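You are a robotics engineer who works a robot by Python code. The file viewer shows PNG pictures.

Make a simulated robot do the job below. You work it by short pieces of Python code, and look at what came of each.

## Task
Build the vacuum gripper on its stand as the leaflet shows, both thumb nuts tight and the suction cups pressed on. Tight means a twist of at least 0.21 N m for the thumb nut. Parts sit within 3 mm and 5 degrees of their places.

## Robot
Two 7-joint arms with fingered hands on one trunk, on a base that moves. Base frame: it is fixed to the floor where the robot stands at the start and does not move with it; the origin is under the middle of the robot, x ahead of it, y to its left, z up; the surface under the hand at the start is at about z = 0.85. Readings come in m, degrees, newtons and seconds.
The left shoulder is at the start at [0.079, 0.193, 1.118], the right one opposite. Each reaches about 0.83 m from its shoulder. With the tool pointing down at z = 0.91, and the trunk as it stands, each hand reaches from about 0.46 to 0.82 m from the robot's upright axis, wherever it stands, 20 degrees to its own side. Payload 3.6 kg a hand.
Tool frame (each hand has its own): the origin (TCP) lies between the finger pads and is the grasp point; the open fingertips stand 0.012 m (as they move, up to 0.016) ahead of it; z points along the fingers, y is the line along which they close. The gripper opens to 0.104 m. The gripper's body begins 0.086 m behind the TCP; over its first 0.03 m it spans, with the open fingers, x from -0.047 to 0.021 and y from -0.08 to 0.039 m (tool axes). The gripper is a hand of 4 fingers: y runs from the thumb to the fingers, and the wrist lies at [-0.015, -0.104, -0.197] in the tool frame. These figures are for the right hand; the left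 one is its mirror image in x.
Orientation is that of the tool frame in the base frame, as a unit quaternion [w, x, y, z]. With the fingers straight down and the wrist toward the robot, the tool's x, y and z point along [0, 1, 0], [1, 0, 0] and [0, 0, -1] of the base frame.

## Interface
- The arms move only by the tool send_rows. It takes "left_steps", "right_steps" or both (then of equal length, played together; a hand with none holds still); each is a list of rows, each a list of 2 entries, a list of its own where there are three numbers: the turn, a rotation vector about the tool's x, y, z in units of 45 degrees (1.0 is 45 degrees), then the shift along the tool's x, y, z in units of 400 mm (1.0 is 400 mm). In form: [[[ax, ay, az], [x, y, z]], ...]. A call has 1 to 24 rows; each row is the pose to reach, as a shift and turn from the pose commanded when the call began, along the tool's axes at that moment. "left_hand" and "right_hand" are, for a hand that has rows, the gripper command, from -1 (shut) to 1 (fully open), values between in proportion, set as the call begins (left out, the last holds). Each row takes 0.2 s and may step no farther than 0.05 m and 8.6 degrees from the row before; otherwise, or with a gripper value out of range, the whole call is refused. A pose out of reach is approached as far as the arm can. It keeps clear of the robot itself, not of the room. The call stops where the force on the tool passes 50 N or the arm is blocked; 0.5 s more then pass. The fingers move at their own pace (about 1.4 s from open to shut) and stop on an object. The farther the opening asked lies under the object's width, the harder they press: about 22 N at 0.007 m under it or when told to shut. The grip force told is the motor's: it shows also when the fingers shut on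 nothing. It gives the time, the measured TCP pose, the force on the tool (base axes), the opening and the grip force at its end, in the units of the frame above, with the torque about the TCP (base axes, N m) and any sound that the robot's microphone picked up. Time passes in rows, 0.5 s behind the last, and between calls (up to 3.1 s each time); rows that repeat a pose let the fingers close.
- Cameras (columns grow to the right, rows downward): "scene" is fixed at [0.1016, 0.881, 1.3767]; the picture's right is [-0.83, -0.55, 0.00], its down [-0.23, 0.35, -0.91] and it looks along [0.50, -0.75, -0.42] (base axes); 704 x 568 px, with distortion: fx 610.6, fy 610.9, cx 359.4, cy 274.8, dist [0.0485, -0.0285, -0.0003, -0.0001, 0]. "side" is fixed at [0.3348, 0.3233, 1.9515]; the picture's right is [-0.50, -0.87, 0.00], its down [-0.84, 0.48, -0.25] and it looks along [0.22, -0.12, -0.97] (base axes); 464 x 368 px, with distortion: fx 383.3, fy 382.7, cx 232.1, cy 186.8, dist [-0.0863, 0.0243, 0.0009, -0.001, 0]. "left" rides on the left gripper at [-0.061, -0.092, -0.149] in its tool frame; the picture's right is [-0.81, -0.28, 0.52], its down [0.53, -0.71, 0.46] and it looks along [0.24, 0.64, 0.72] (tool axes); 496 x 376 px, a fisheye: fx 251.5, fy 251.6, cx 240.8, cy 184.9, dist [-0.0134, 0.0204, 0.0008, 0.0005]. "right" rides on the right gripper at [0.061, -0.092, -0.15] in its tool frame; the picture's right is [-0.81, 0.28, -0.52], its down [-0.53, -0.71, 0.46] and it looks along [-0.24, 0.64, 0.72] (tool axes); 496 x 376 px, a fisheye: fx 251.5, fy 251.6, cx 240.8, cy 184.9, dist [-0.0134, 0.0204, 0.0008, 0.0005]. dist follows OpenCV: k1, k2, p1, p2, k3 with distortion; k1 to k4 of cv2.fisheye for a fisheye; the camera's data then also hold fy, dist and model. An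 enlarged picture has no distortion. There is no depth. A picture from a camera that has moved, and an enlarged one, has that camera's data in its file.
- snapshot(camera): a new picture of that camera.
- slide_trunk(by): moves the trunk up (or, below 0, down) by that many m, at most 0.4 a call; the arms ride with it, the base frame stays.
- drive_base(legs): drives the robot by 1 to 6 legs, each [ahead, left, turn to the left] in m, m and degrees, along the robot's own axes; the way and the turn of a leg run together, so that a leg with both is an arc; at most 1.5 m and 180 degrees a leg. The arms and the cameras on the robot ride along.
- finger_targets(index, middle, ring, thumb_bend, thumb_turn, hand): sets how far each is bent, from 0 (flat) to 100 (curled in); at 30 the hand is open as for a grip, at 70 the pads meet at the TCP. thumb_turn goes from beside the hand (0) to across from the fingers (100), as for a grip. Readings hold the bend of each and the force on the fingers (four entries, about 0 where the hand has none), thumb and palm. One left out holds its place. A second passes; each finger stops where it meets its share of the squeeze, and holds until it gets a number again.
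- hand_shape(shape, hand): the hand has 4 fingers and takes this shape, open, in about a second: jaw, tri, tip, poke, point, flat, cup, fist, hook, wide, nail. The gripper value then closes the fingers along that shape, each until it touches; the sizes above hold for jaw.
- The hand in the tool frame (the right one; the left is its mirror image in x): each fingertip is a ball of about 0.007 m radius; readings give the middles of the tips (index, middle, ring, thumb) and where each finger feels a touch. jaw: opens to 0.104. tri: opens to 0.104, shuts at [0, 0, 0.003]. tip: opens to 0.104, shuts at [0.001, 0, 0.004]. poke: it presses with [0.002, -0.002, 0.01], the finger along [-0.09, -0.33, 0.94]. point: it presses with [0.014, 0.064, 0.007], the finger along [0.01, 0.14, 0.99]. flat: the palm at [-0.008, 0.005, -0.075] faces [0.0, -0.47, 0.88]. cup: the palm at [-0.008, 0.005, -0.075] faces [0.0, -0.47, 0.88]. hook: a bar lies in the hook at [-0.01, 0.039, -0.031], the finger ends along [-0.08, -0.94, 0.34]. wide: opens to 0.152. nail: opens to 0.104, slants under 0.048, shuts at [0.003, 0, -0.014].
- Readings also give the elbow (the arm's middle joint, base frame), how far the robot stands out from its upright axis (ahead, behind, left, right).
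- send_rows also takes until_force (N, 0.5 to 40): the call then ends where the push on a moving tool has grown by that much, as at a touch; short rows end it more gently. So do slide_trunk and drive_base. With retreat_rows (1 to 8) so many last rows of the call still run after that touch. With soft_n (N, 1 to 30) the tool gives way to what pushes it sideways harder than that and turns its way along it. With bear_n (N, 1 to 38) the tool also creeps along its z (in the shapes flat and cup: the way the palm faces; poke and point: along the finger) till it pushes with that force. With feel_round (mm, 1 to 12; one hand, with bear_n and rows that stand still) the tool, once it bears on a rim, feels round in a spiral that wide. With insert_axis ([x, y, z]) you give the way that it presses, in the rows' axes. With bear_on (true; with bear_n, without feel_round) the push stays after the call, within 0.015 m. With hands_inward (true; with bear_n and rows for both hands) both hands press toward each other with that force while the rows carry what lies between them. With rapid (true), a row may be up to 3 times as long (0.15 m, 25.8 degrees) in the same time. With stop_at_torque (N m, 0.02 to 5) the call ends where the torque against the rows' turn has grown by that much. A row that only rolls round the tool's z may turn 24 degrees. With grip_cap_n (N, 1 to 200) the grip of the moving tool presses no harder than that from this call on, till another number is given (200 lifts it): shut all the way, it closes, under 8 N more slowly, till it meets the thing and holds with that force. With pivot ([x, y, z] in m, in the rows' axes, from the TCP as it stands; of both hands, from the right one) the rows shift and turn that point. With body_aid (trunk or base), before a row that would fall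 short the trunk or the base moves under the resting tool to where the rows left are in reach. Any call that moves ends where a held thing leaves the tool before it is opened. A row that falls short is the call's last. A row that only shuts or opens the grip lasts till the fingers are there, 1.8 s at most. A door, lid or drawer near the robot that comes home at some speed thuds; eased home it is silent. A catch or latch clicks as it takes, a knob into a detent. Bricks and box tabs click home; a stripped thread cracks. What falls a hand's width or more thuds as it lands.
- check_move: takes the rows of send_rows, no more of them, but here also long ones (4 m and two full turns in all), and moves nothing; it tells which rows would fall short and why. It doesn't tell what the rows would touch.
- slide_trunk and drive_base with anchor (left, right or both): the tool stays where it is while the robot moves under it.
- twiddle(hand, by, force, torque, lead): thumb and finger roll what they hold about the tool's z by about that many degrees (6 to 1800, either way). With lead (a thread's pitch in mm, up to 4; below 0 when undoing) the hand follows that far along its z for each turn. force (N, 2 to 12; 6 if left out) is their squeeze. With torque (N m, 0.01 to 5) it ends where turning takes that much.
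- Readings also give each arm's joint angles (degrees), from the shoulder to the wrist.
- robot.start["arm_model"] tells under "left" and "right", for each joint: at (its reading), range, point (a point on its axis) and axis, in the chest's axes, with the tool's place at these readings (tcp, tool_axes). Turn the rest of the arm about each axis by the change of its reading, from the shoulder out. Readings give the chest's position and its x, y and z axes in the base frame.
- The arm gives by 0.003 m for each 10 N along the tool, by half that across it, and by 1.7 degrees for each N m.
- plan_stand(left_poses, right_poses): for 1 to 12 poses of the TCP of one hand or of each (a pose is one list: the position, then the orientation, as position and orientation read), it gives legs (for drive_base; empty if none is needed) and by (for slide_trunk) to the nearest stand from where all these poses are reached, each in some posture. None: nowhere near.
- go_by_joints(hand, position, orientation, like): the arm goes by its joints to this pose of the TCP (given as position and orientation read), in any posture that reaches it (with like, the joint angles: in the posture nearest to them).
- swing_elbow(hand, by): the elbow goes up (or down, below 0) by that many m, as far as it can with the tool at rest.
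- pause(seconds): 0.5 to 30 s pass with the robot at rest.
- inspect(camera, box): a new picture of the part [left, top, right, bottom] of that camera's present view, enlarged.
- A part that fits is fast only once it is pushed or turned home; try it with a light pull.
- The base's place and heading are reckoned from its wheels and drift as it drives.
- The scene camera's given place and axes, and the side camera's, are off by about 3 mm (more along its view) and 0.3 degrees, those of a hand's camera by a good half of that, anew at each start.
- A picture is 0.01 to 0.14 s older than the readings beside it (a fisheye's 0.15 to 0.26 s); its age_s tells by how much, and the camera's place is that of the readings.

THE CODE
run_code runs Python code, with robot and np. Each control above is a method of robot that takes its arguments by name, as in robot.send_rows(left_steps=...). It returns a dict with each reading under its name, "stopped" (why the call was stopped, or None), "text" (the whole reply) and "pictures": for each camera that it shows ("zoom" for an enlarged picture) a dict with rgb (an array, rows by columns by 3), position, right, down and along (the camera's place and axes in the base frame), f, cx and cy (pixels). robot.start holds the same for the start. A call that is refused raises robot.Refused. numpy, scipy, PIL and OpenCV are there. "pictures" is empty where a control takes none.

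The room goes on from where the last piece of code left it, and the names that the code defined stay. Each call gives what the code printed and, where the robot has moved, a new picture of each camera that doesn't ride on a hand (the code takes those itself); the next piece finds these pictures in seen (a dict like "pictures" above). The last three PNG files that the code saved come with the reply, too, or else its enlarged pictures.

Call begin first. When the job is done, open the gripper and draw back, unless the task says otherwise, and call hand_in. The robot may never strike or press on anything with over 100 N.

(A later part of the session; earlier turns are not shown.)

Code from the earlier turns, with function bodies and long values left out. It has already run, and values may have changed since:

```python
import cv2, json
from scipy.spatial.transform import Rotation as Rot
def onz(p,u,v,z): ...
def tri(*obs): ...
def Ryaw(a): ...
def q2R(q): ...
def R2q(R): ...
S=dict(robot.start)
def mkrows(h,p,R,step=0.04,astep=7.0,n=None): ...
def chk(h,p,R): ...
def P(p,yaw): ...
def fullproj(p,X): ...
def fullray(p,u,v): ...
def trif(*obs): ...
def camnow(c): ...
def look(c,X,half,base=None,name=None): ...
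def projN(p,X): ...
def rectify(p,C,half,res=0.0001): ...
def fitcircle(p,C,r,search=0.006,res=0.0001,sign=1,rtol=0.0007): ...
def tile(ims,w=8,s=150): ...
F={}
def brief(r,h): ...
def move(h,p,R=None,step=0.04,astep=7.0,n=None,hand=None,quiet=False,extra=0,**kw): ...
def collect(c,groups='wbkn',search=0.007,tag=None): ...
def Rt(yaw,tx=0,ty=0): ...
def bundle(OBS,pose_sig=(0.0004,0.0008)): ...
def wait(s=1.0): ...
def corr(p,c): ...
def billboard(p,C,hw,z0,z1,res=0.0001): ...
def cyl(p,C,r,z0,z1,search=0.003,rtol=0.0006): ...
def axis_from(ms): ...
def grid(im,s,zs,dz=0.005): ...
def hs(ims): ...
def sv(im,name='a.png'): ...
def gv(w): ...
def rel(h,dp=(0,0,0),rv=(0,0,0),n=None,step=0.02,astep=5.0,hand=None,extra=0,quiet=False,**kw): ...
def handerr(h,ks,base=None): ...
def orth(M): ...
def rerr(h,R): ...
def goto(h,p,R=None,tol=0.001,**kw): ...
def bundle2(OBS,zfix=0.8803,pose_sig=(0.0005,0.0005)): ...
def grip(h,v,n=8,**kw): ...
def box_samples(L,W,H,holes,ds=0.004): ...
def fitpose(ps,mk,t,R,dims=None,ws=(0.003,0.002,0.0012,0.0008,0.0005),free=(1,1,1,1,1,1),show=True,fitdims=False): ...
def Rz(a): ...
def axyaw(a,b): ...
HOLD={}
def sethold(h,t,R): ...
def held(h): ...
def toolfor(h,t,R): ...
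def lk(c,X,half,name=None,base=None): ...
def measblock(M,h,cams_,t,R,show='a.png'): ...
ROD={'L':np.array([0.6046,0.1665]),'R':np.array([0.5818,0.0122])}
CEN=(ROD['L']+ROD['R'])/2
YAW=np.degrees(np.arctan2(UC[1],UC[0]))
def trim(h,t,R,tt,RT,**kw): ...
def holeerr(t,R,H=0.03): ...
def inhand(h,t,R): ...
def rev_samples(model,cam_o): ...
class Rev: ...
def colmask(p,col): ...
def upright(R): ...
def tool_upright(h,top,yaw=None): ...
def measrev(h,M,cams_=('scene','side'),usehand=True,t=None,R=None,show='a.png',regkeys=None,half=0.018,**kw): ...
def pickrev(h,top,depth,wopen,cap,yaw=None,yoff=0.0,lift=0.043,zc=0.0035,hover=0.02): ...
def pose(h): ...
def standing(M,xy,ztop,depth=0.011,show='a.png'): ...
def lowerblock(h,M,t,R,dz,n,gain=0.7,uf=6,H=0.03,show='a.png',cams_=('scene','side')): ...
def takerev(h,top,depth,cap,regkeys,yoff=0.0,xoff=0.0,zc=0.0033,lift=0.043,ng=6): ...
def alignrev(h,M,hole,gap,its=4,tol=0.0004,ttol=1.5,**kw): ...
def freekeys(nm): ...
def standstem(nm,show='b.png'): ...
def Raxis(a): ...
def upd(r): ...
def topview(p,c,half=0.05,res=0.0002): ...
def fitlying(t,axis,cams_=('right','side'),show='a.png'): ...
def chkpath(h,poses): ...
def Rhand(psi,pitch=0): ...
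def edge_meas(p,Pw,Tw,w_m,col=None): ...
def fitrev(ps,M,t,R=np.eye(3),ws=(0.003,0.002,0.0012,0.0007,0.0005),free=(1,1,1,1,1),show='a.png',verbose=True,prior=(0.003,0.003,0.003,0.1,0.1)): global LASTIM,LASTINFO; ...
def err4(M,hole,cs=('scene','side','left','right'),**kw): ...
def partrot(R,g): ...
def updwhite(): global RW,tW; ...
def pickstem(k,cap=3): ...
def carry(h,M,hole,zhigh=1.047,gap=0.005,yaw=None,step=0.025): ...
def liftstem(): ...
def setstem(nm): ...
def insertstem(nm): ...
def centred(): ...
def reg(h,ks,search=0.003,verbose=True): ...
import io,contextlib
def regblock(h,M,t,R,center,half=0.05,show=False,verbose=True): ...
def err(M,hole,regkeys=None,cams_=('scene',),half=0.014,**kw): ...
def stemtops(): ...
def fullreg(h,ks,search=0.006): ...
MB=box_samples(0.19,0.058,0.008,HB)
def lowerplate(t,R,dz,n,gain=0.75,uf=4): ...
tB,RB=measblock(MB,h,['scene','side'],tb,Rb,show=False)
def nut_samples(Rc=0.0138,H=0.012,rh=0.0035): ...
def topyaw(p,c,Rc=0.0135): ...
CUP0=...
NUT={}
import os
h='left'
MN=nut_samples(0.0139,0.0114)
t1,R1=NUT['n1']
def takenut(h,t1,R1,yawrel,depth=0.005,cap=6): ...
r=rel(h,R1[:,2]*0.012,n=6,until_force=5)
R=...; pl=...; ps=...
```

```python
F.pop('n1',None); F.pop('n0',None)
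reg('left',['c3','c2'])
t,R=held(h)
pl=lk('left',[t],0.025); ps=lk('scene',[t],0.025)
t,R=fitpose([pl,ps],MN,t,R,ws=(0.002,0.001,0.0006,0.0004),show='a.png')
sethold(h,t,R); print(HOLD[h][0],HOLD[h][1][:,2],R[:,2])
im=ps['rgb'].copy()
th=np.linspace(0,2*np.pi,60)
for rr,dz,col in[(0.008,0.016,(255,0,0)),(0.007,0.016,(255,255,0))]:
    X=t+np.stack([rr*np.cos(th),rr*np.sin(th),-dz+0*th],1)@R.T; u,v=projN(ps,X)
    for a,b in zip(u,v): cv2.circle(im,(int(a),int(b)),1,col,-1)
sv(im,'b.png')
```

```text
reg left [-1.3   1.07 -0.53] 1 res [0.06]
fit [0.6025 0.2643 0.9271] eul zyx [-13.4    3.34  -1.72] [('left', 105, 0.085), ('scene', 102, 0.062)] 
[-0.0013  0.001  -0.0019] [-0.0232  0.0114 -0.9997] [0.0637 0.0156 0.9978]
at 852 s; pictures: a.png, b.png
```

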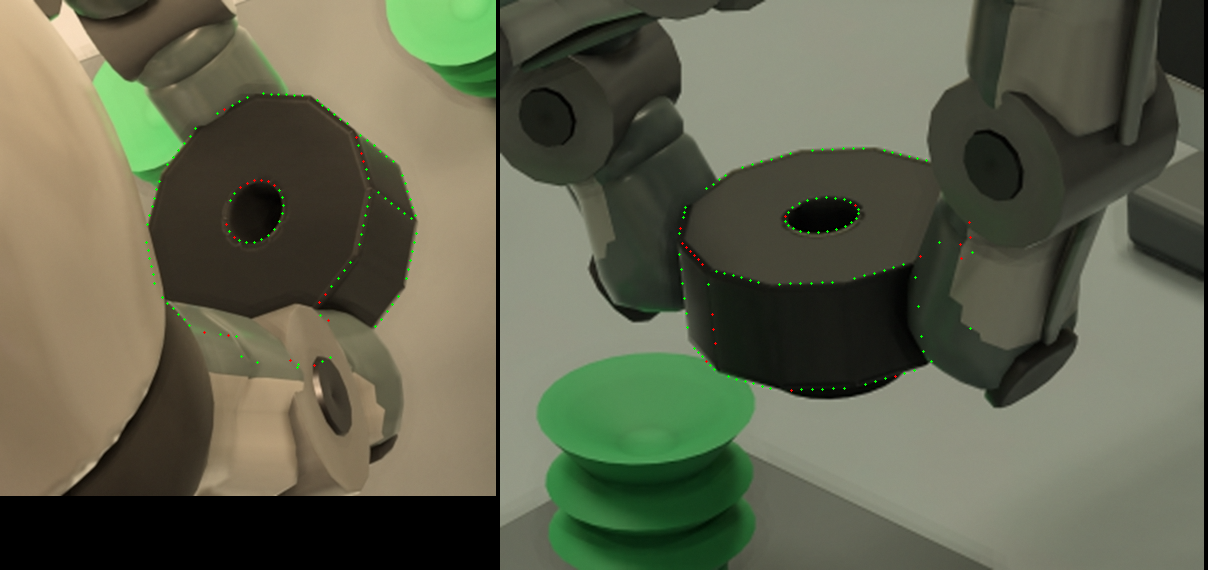

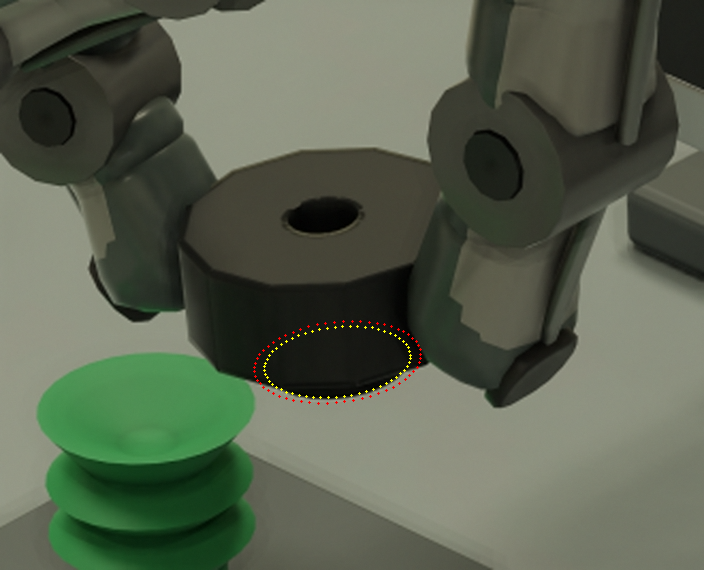

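```python
NH=0.016
def rodtop(k): return np.array([ROD[k][0],ROD[k][1],0.980])
r=rel(h,[0,0,1.03-pose(h)[0][2]],step=0.025,quiet=True)
pt,Rt_=tool_upright(h,rodtop('L')+[0,0,NH+0.006],YAW); print(pt,Rt_[:,2])
r=move(h,[pt[0],pt[1],1.03],Rt_,step=0.025); wait(0.5)
r=move(h,pt,Rt_,step=0.012,until_force=4); wait(1.0)
t,R=held(h)
pl=lk('left',[t-[0,0,0.015]],0.045); ps=lk('scene',[t-[0,0,0.015]],0.04); pr=lk('right',[t-[0,0,0.015]],0.04)
sv(hs([pl['rgb'],ps['rgb'],pr['rgb']]),'a.png'); print(S['left_joint angles'])
```

```text
[0.6038 0.1678 1.    ] [ 0.0079 -0.0247 -0.9997]
left t=854.9 stop=None p=[0.6012 0.1671 1.0289] F=[0.2, -0.7, 0.5] T=[0.03, 0.0, 0.02] w=0.0216 gf=6.5 err 2.9mm 0.42deg
left t=857.0 stop=None p=[0.6049 0.1673 1.0002] F=[0.0, 0.7, 0.0] T=[0.04, 0.02, -0.01] w=0.0216 gf=6.0 err 1.4mm 0.39deg
[118.4, 48.5, -78.6, 100.6, 65.2, -72.4, 46.2]
at 858 s; pictures: scene, side, a.png
```

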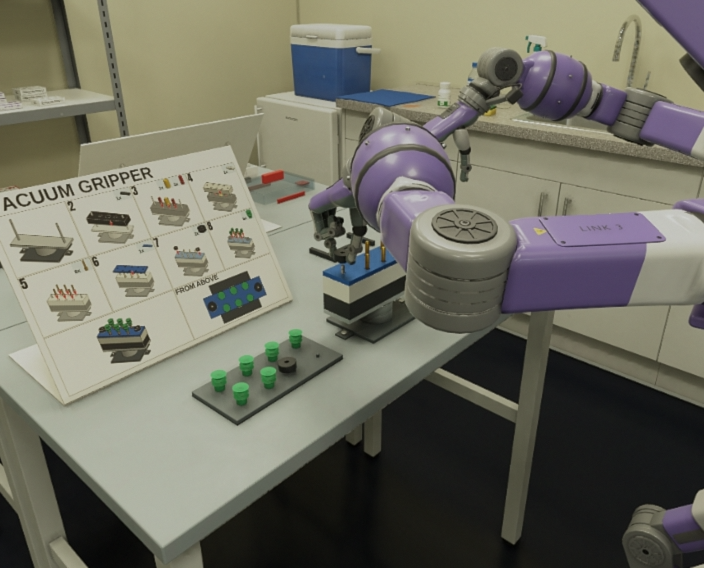

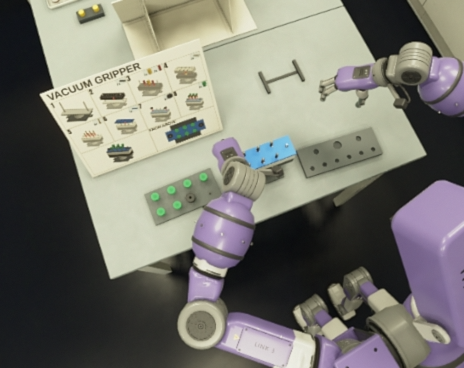

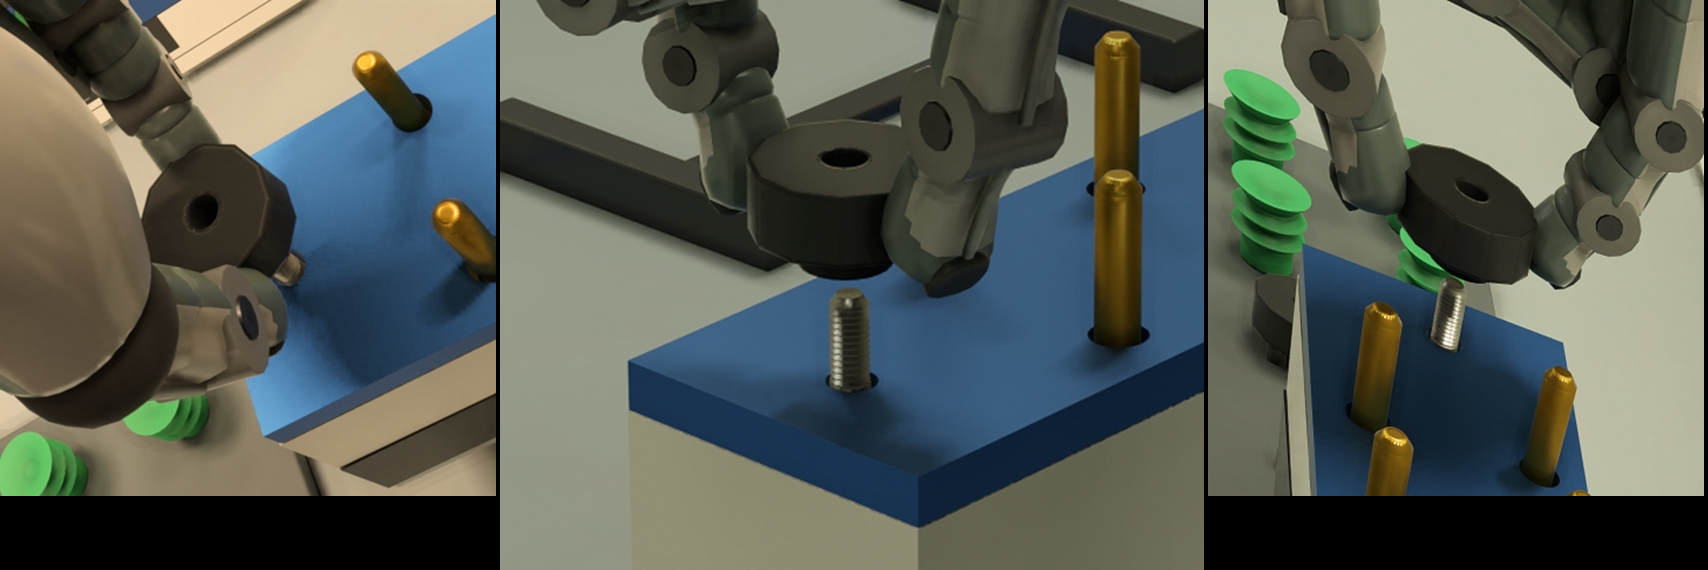

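```python
def nutmodel():
    P_,T_,N1,N2=[list(a) for a in nut_samples(0.0139,0.0114)]
    for a in np.linspace(0,2*np.pi,48,endpoint=False):
        c,s=np.cos(a),np.sin(a); P_.append([0.007*c,0.007*s,-0.016]);T_.append([-s,c,0]);N1.append([0,0,-1]);N2.append([c,s,0])
    return [np.array(a,float) for a in(P_,T_,N1,N2)]
MNH=nutmodel()
def measnut(k,t=None,R=None,cams=('left','scene','right'),hh='left',show='a.png',ws=(0.002,0.001,0.0006,0.0004),free=(1,1,1,1,1,1)):
    c=rodtop(k)+(CEN3-rodtop(k))*[0.25,0.25,0]-[0,0,0.014]
    for cam in cams:
        if cam in('left','right'): regblock(cam,MB,tB,RB,c,half=0.06,show='b.png' if cam=='left' else 'c.png')
    if t is None: t,R=held(hh)
    ps=[lk(cam,[t-[0,0,0.006]],0.025) for cam in cams]
    t,R=fitpose([p for p in ps if p is not None],MNH,t,R,ws=ws,show=show,free=free)
    b=t-R[:,2]*NH; print('bottom rel rod top mm',np.round((b-rodtop(k))*1000,2),'tilt',np.round(np.degrees(R[:2,2]),2),'yaw',round(np.degrees(np.arctan2(R[1,0],R[0,0])),1))
    return t,R
CEN3=np.array([CEN[0],CEN[1],0.98])
t,R=measnut('L'); sethold(h,t,R); print(HOLD[h][0],HOLD[h][1][:,2])
```

```text
regblock [-1.03  0.52  0.38] [" [('left', 155, 0.063)", ' \n']
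regblock [ 0.88 -0.24 -0.72] [" [('right', 180, 0.078)", ' \n']
fit [0.605  0.1672 1.0016] eul zyx [-27.37  -0.13  -0.67] [('left', 113, 0.081), ('scene', 122, 0.122), ('right', 132, 0.085)] 
bottom rel rod top mm [0.39 0.49 5.65] tilt [0.19 0.65] yaw -27.4
[-0.0011  0.001  -0.002 ] [-0.0091  0.0126 -0.9999]
at 858 s; pictures: b.png, c.png, a.png
```

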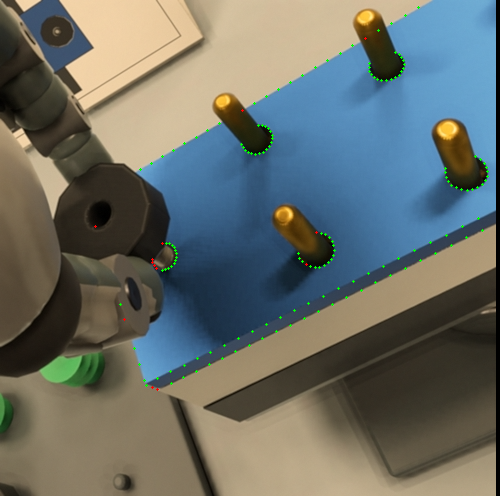

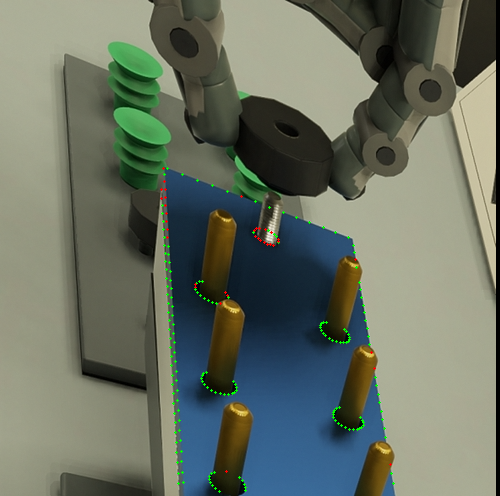

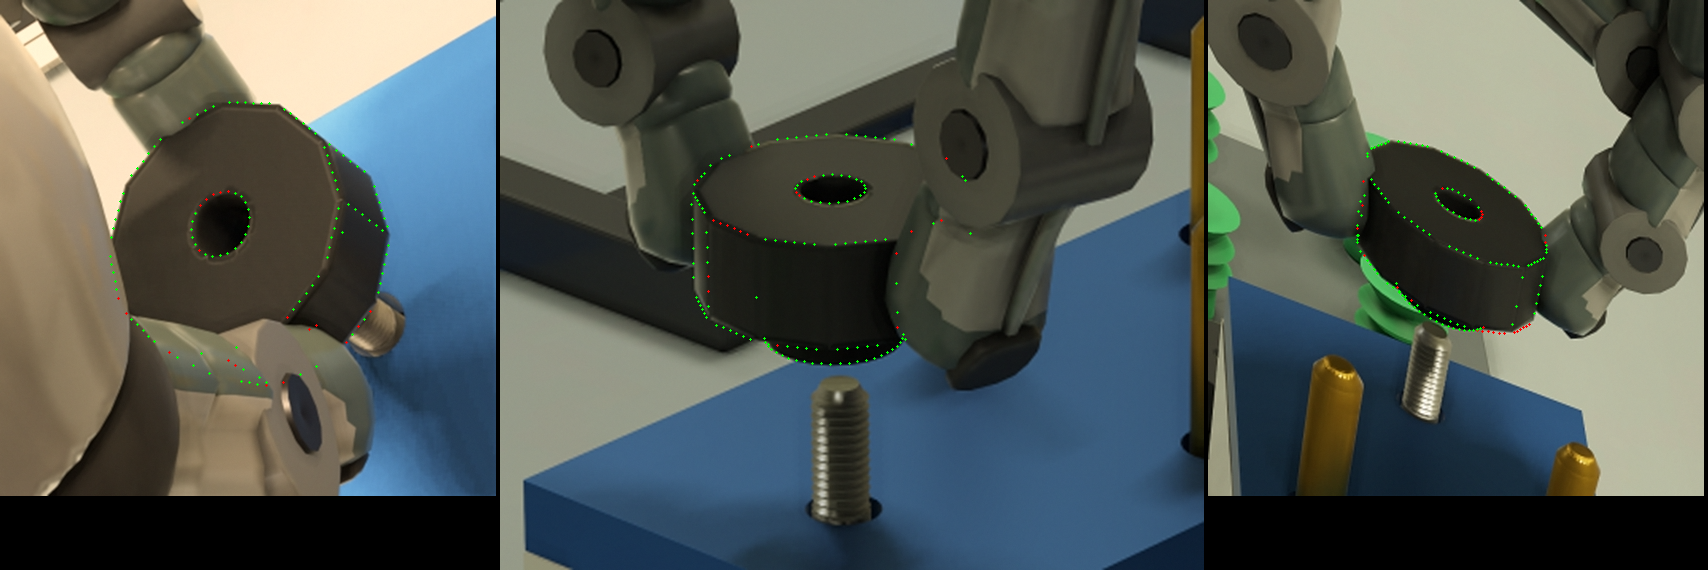

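```python
ps=lk('scene',[rodtop('L')],0.015); pr=lk('right',[rodtop('L')],0.015)
def drawrod(p,k):
    im=p['rgb'].copy(); th=np.linspace(0,2*np.pi,30)
    for rr,dz in[(0.002,0),(0.003,0.002),(0.003,0.008)]:
        u,v=projN(p,rodtop(k)+np.stack([rr*np.cos(th),rr*np.sin(th),-dz+0*th],1))
        for a,b in zip(u,v): cv2.circle(im,(int(a),int(b)),1,(255,0,0),-1)
    return im
sv(hs([drawrod(ps,'L'),drawrod(pr,'L')]),'d.png')
rel(h,[-0.0003,-0.0004,-0.004],n=4,until_force=3); wait(0.8)
t,R=measnut('L',show=False); sethold(h,t,R)
os.remove('b.png'); os.remove('c.png')
```

```text
left t=859.0 stop=None p=[0.6065 0.1671 0.9969] F=[0.2, -0.3, -1.1] T=[0.01, -0.01, -0.01] w=0.0216 gf=5.4
regblock [-1.04  0.6   0.8 ] [" [('left', 155, 0.062)", ' \n']
regblock [ 0.98 -0.23 -0.69] [" [('right', 178, 0.08)", ' \n']
fit [0.6059 0.1667 0.9983] eul zyx [-27.09  -0.09  -0.49] [('left', 117, 0.09), ('scene', 118, 0.094), ('right', 129, 0.143)] 
bottom rel rod top mm [1.29 0.05 2.29] tilt [0.14 0.48] yaw -27.1
at 860 s; pictures: scene, side, d.png
```

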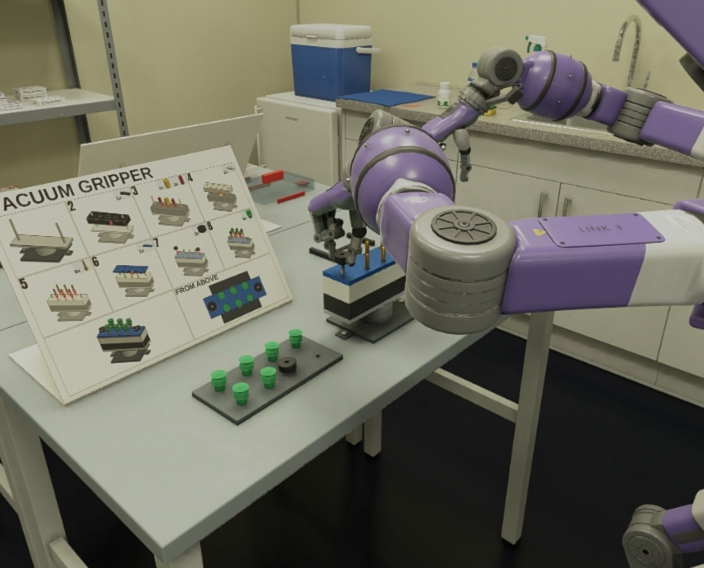

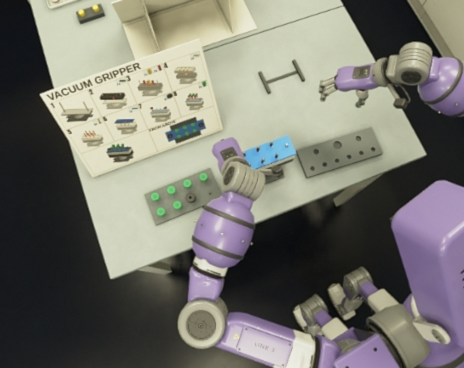

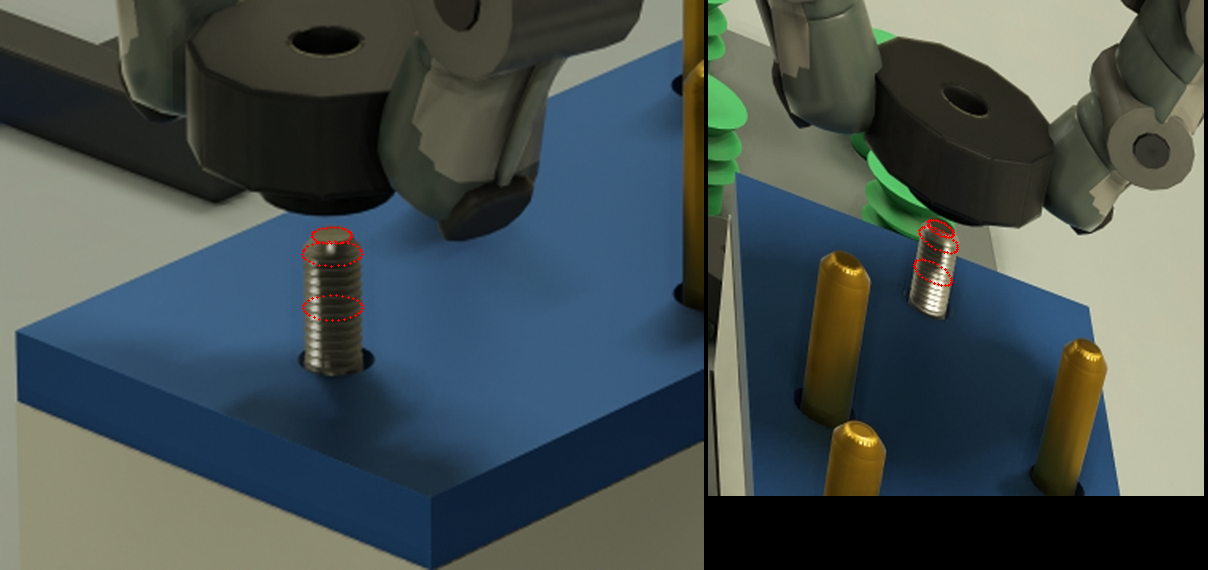

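```python
def q(f,*a,**k):
    with contextlib.redirect_stdout(io.StringIO()) as s: o=f(*a,**k)
    print('   ',s.getvalue().strip().split('\n')[-1]); return o
def clean():
    for f in('b.png','c.png','d.png'):
        if os.path.exists(f): os.remove(f)
rel(h,[-0.001,0,-0.001],n=2,until_force=3); wait(0.8)
t,R=q(measnut,'L',show=False); sethold(h,t,R)
e=t-R[:,2]*NH-rodtop('L')
if np.hypot(*e[:2])>0.0006:
    rel(h,[-e[0]*0.75,-e[1]*0.75,0],n=1); wait(0.8); t,R=q(measnut,'L',show=False); sethold(h,t,R); e=t-R[:,2]*NH-rodtop('L')
if np.hypot(*e[:2])<0.0009:
    r=rel(h,[0,0,-0.007],n=10,until_force=2.0); wait(0.8); print(S['left_mean force'])
    t,R=q(measnut,'L')
clean()
```

```text
left t=860.5 stop=None p=[0.6041 0.1691 0.995 ] F=[0.6, -0.3, -0.9] T=[-0.02, 0.0, 0.0] w=0.0216 gf=6.0
    bottom rel rod top mm [-0.36  0.93  0.78] tilt [0.31 0.42] yaw -26.8
left t=862.0 stop=None p=[0.6051 0.1669 0.9946] F=[0.8, 0.0, 0.7] T=[0.0, 0.0, 0.0] w=0.0216 gf=6.1
    bottom rel rod top mm [-0.1   0.41  0.71] tilt [0.16 0.41] yaw -26.9
left t=865.1 stop=None p=[0.6051 0.1666 0.9876] F=[0.1, -0.1, -0.2] T=[-0.04, 0.0, -0.01] w=0.0216 gf=5.7
[0.09, 0.03, -0.04]
    bottom rel rod top mm [ 0.22 -0.18 -6.13] tilt [ 0.31 -0.01] yaw -26.6
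at 866 s; pictures: scene, side, a.png
```

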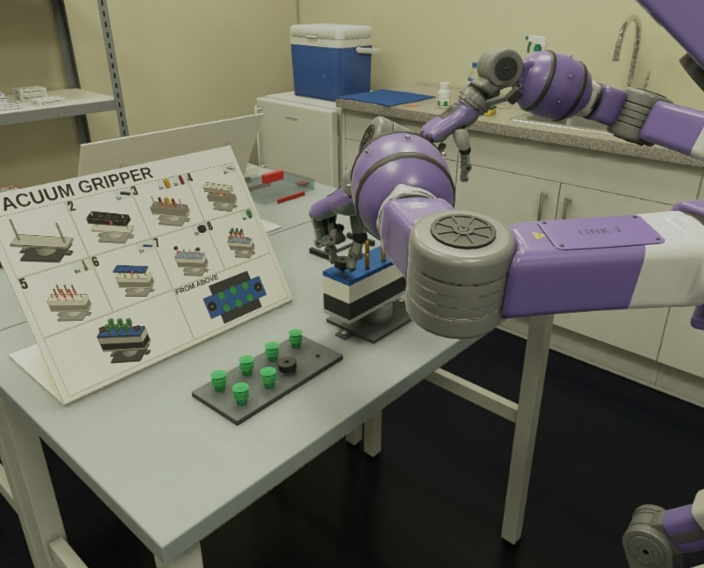

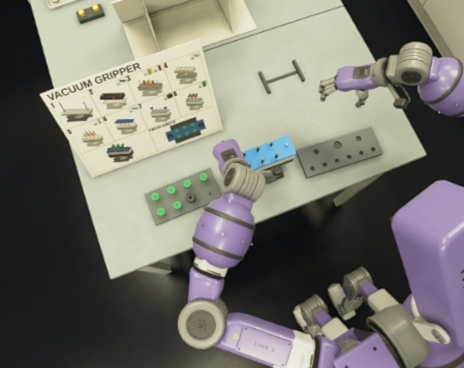

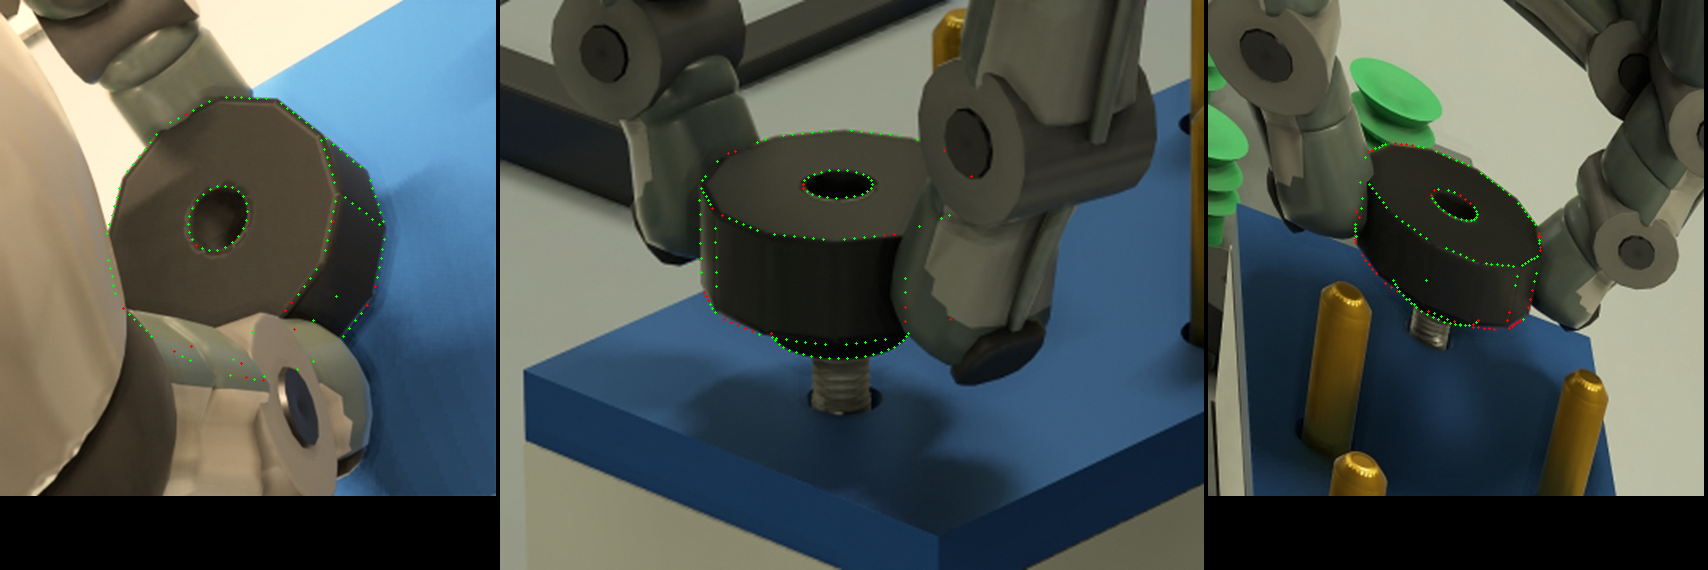

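```python
sethold(h,t,R)
r=rel(h,[0,0,-0.006],n=10,until_force=2.0); wait(0.8); print(S['left_mean force'])
t,R=q(measnut,'L'); clean()
```

```text
left t=868.3 stop=stopped in row 10 (left hand): the force on the tool changed by as much as was asked; the commanded pose now lies on the row's line, as far along as the tool got p=[0.6052 0.1662 0.9832] F=[-0.1, -0.1, 0.9] T=[0.02, 0.05, -0.01] w=0.0217 gf=6.2
[0.13, 0.17, 0.69]
    bottom rel rod top mm [-0.26  0.29 -9.69] tilt [0.66 0.02] yaw -26.7
at 869 s; pictures: scene, side, a.png
```

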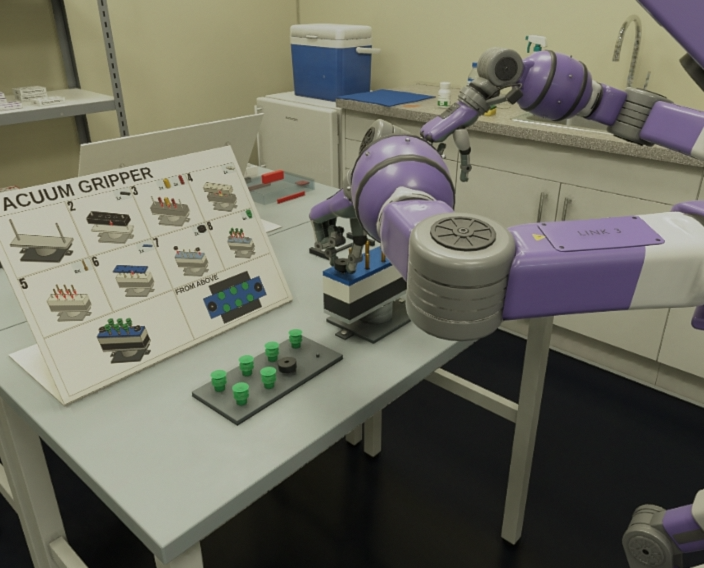

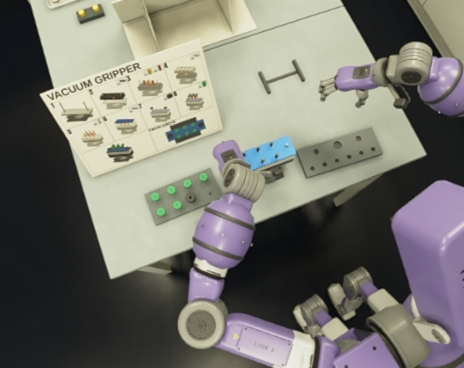

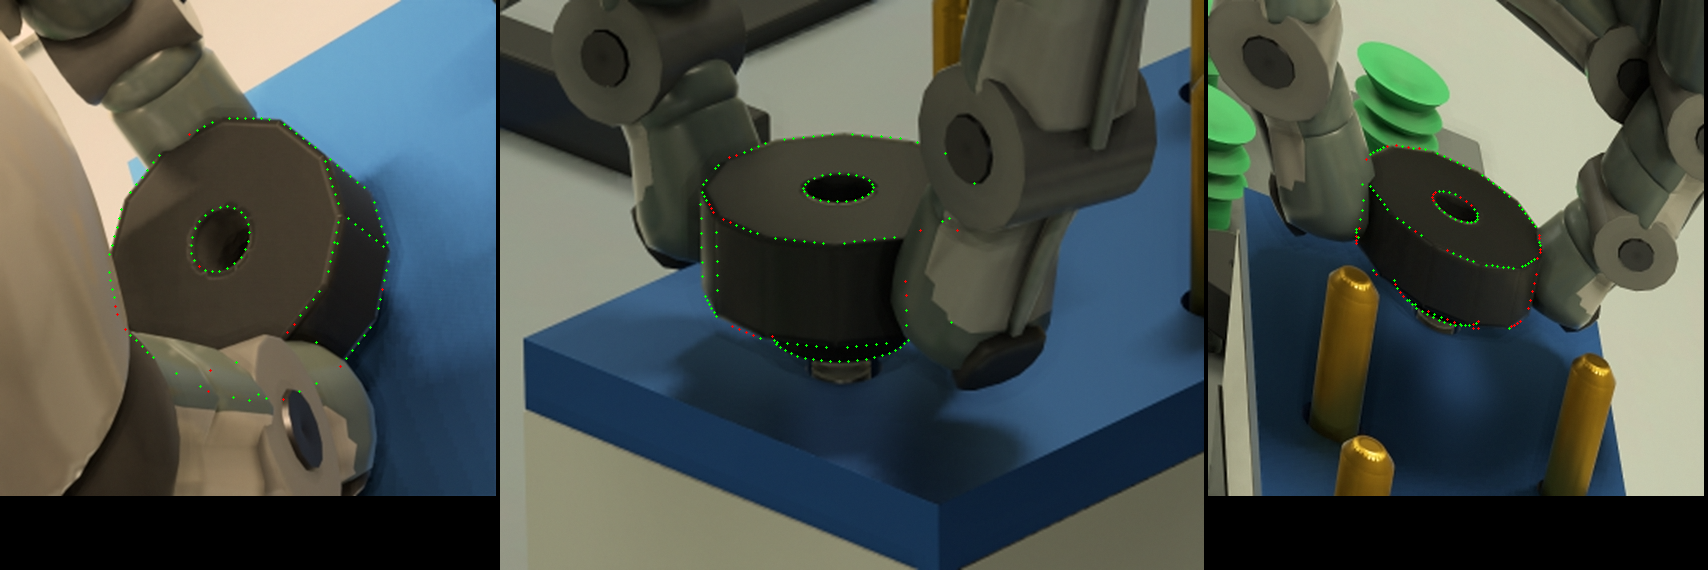

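```python
r=upd(robot.twiddle(hand='left',by=360,force=6,torque=0.1,lead=1.0)); print(r['text'][:1500]); wait(0.8)
def nutscan(k,t0,cams=('left','scene','right'),show='a.png'):
    """search yaw, fit nut on rod k"""
    c=rodtop(k)+(CEN3-rodtop(k))*[0.25,0.25,0]-[0,0,0.014]
    with contextlib.redirect_stdout(io.StringIO()):
        for cam in cams:
            if cam in('left','right'): regblock(cam,MB,tB,RB,c,half=0.06)
    ps=[p for p in [lk(cam,[t0-[0,0,0.006]],0.025) for cam in cams] if p is not None]; best=None
    for yaw in(0,10,20):
        with contextlib.redirect_stdout(io.StringIO()) as s: t,R=fitpose(ps,MNH,t0,Rz(yaw),ws=(0.002,0.001,0.0005),show=False)
        sc=sum(x[1] for x in eval('['+s.getvalue().split('] [')[-1].strip()))
        if best is None or sc>best[0]: best=(sc,t,R)
    t,R=q(fitpose,ps,MNH,best[1],best[2],ws=(0.0006,0.0004),show=show)
    b=t-R[:,2]*NH; print('bottom rel rod top mm',np.round((b-rodtop(k))*1000,2),'gap to plate',round((b[2]-tB[2])*1000,2),'tilt',np.round(np.degrees(R[:2,2]),2),'yaw',round(np.degrees(np.arctan2(R[1,0],R[0,0]))%30,1))
    return t,R
t,R=nutscan('L',t-[0,0,0.0007]); p,Rt_=pose(h); print('nut in tool',np.round(Rt_.T@(t-p)*1000,2),Rt_[:,2])
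```

```text
t: 891.6
left_position: [0.6039, 0.1687, 0.9833]
left_orientation: [0.011, 0.755, 0.656, -0.003]
left_contact_force: [-0.6, 0.2, 0.0]
left_torque: [-0.01, -0.01, -0.04]
left_grip_width: 0.0306
left_gripper_force: 0.1
left_shape: tip
left_bend: [57.0, 95.0, 97.0, 58.0, 100.0]
left_finger forces: [0.0, 0.1, 0.0, 0.0, 0.0, 0.1]
left_fingertips: [[0.0001, 0.0234, 0.0043], [0.0089, -0.0033, -0.0515], [0.0259, -0.0059, -0.0588], [0.0003, -0.023, 0.0027]]
left_joint angles: [116.4, 48.7, -79.0, 101.0, 63.4, -70.9, 46.9]
left_elbow: [0.3045, 0.4079, 1.1326]
right_position: [0.6025, -0.1598, 1.0416]
right_orientation: [0.004, 0.382, 0.924, -0.001]
right_contact_force: [0.6, -0.5, 0.4]
right_torque: [0.0, 0.0, -0.01]
right_grip_width: 0.0792
right_gripper_force: 0.0
right_shape: tri
right_bend: [40.0, 40.0, 95.0, 40.0, 98.0]
right_finger forces: [0.0, 0.0, 0.0, 0.1, 0.0, 0.1]
right_fingertips: [[0.0095, 0.0456, 0.0044], [-0.0095, 0.0462, 0.0042], [-0.025, -0.0068, -0.0542], [0.0001, -0.0466, 0.0024]]
right_joint angles: [118.6, 46.3, -70.2, 87.6, 90.5, -71.8, -4.5]
right_elbow: [0.3105, -0.3973, 1.1478]
trunk travel left (down, up): [-0.377, 0.159]
robot x, y, heading: [0.0003, 0.0029, -0.1]
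stands out: [0.664, 0.265, 0.479, 0.473]
chest position: [0.0583, 0.0005, 1.1531]
chest axes: [[0.8665, -0.0007, -0.4992], [0.0008, 1.0, 0.0], [0.4992, -0.0004, 0.8665]]
fingers rolled: 357.0
strokes: 11
    fit [0.6046 0.1667 0.985 ] eul zyx [20.71  0.63  0.24] [('left', 134, 0.082), ('scene', 129, 0.098), ('right', 126, 0.111)]
bottom rel rod top mm [ -0.15   0.25 -11.02] gap to plate 2.54 tilt [ 0.67 -0.01] yaw 20.7
nut in tool [-1.58  0.62 -2.12] [ 0.0099 -0.0227 -0.9997]
at 892 s; pictures: scene, side, a.png
```

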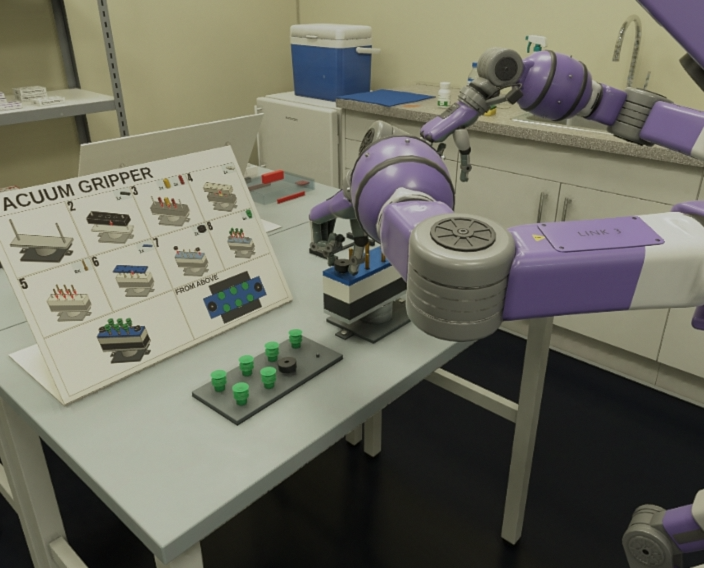

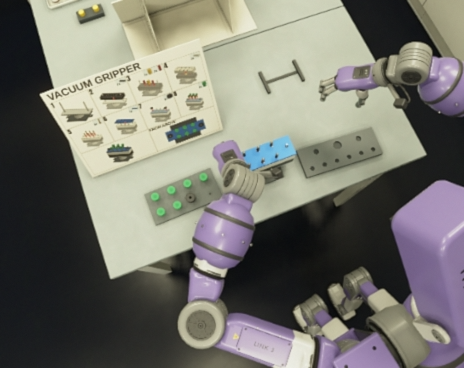

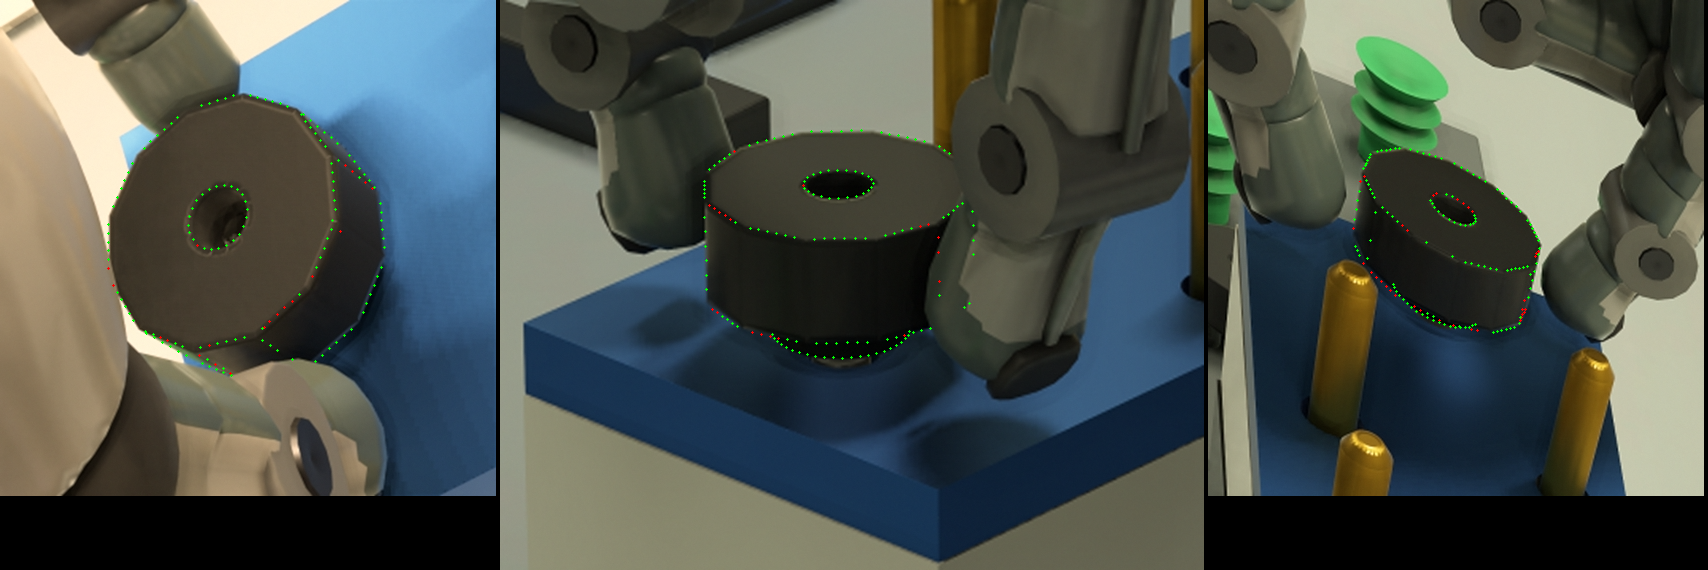

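```python
def centre(h,k,ztop,yaw=None,dz=0.0018,tol=0.0005):
    yaw=YAW if yaw is None else yaw
    g=np.array([ROD[k][0],ROD[k][1],ztop-dz]); c=rodtop(k)+(CEN3-rodtop(k))*[0.25,0.25,0]-[0,0,0.014]
    for i in range(4):
        with contextlib.redirect_stdout(io.StringIO()): regblock(h,MB,tB,RB,c,half=0.06)
        p,Rc=pose(h); d=g-p; rv=Rot.from_matrix(Ryaw(yaw)@Rc.T).as_rotvec(degrees=True); print('  centre err',np.round(-d*1000,2),np.round(rv,2))
        if (np.hypot(*d[:2])<tol and abs(d[2])<0.0008 and np.linalg.norm(rv)<0.6) or i==3: break
        rel(h,d*0.8,rv if np.linalg.norm(rv)>0.5 else (0,0,0),n=2,quiet=True); wait(0.8)
centre(h,'L',t[2])
def tw(h,**kw):
    r=upd(robot.twiddle(hand=h,**kw)); L=r['text'].split('\n'); i=[j for j,l in enumerate(L) if l.startswith('chest axes')][0]
    print(brief(r,h)); print([l for l in L[:3] if not l.startswith(('t:','left_','right_'))], L[i+1:]); return r
r=tw(h,by=900,force=6,torque=0.1,lead=1.0); wait(0.8)
t,R=nutscan('L',t-[0,0,0.002])
```

```text
centre err [-0.35  1.86 -0.33] [ 1.3   0.56 -0.27]
  centre err [ 0.42  0.12 -0.28] [ 0.25 -0.13  0.2 ]
t=956.0 stop=the twist at the wrist rose to the torque asked for p=[0.6057 0.1657 0.9844] F=[0.6, 0.0, -0.6] T=[0.02, 0.01, 0.03] w=0.0417 gf=0.0
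[] ['fingers rolled: 883.0', 'strokes: 25', 'stopped: the twist at the wrist rose to the torque asked for']
    fit [0.6046 0.1666 0.9822] eul zyx [-11.75  -0.14   0.53] [('left', 130, 0.07), ('scene', 145, 0.1), ('right', 111, 0.162)]
bottom rel rod top mm [  0.12   0.25 -13.79] gap to plate -0.23 tilt [-0.25 -0.49] yaw 18.2
at 957 s; pictures: scene, side, a.png
```

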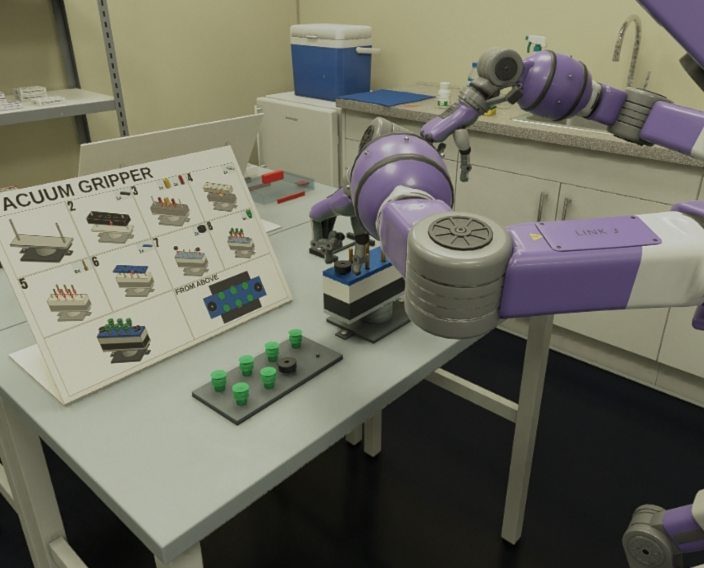

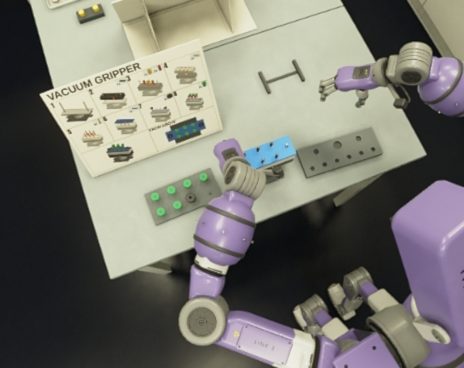

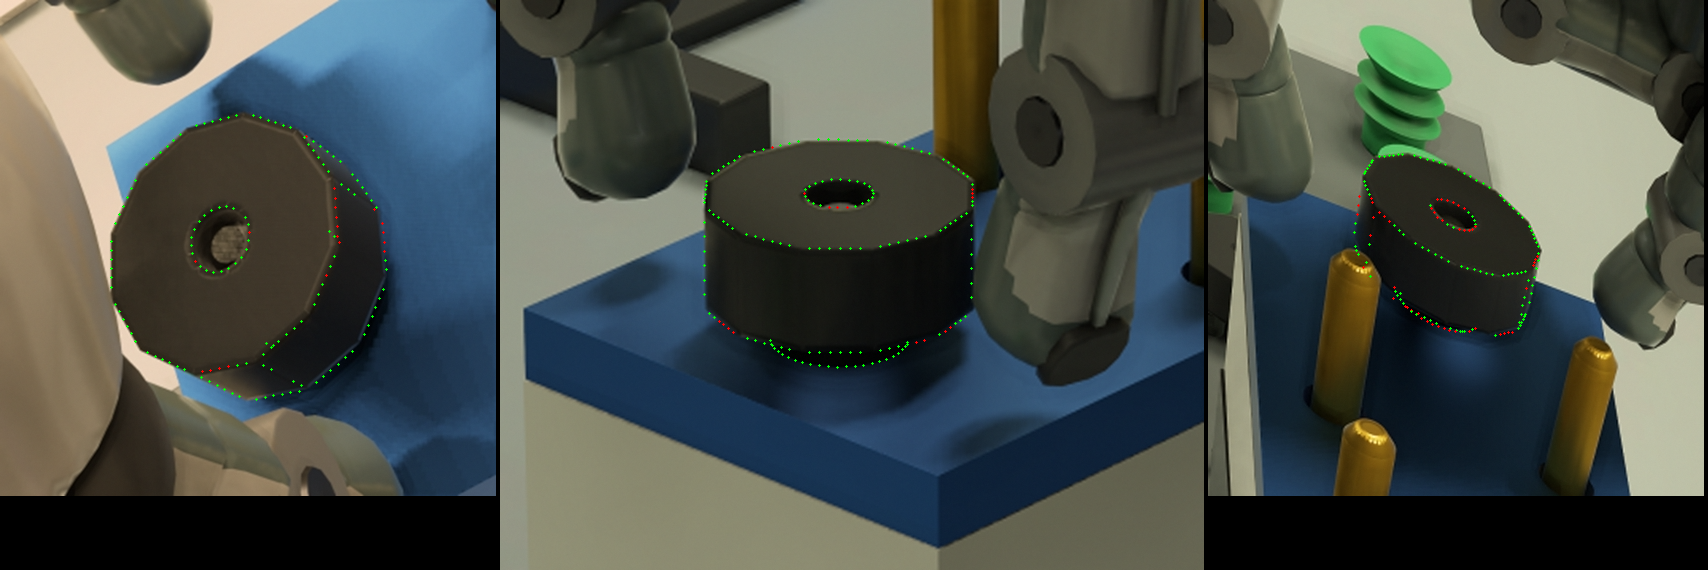

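```python
NL=(t.copy(),R.copy()); print(pose(h),S['left_fingertips'])
r=rel(h,[0,0,0.012],n=3,until_force=4,quiet=True); r=rel(h,[0,0,0.035],n=2,quiet=True)
t0,R0n=NUT['n0']; Rg=R0n@Ryaw(15)
print(chkpath(h,[(np.array([t0[0],t0[1],1.03]),Rg),(t0+[0,0,0.04],Rg),(t0,Rg)]))
r=move(h,[t0[0],t0[1],1.03],Rg,step=0.03,hand=gv(0.040))
r=move(h,t0+R0n[:,2]*0.04,Rg,step=0.025); wait(1.0)
regblock('left',MN,t0,R0n,t0,half=0.03)
pl=lk('left',[t0],0.025); ps=lk('scene',[t0],0.025)
t,R=fitpose([pl,ps],MN,t0,R0n,ws=(0.001,0.0006,0.0004),show='a.png'); print(R[:,2],S['left_joint angles'])
```

```text
(array([0.6055, 0.1662, 0.9843]), array([[ 0.159 ,  0.9873,  0.001 ],
       [ 0.9873, -0.159 ,  0.0005],
       [ 0.0006,  0.0009, -1.    ]])) [[-0.0006, 0.0295, 0.0038], [0.0086, -0.0046, -0.0465], [0.0247, -0.007, -0.0549], [-0.0004, -0.0298, 0.0028]]
every row is in reach
left fingertips at the last pose, as now bent (base frame): [[0.636, 0.319, 0.869], [0.606, 0.318, 0.922], [0.598, 0.332, 0.93], [0.582, 0.298, 0.875]]
left t=960.0 stop=None p=[0.6087 0.3103 1.0333] F=[-0.2, 0.1, -0.5] T=[-0.03, 0.0, -0.03] w=0.039 gf=0.0 err 5.0mm 0.25deg
left t=961.4 stop=None p=[0.6125 0.3081 0.913 ] F=[-0.8, -0.5, 0.1] T=[0.03, -0.01, 0.02] w=0.039 gf=0.0 err 2.0mm 0.17deg
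regblock [-0.35  1.04  0.44] [" [('left', 108, 0.075)", ' \n']
fit [0.6087 0.3068 0.8748] eul zyx [ 6.05  4.42 -1.8 ] [('left', 111, 0.061), ('scene', 135, 0.072)] 
[0.0733 0.0394 0.9965] [111.4, 56.3, -81.6, 92.3, 57.6, -73.6, 60.8]
at 962 s; pictures: scene, side, a.png
```

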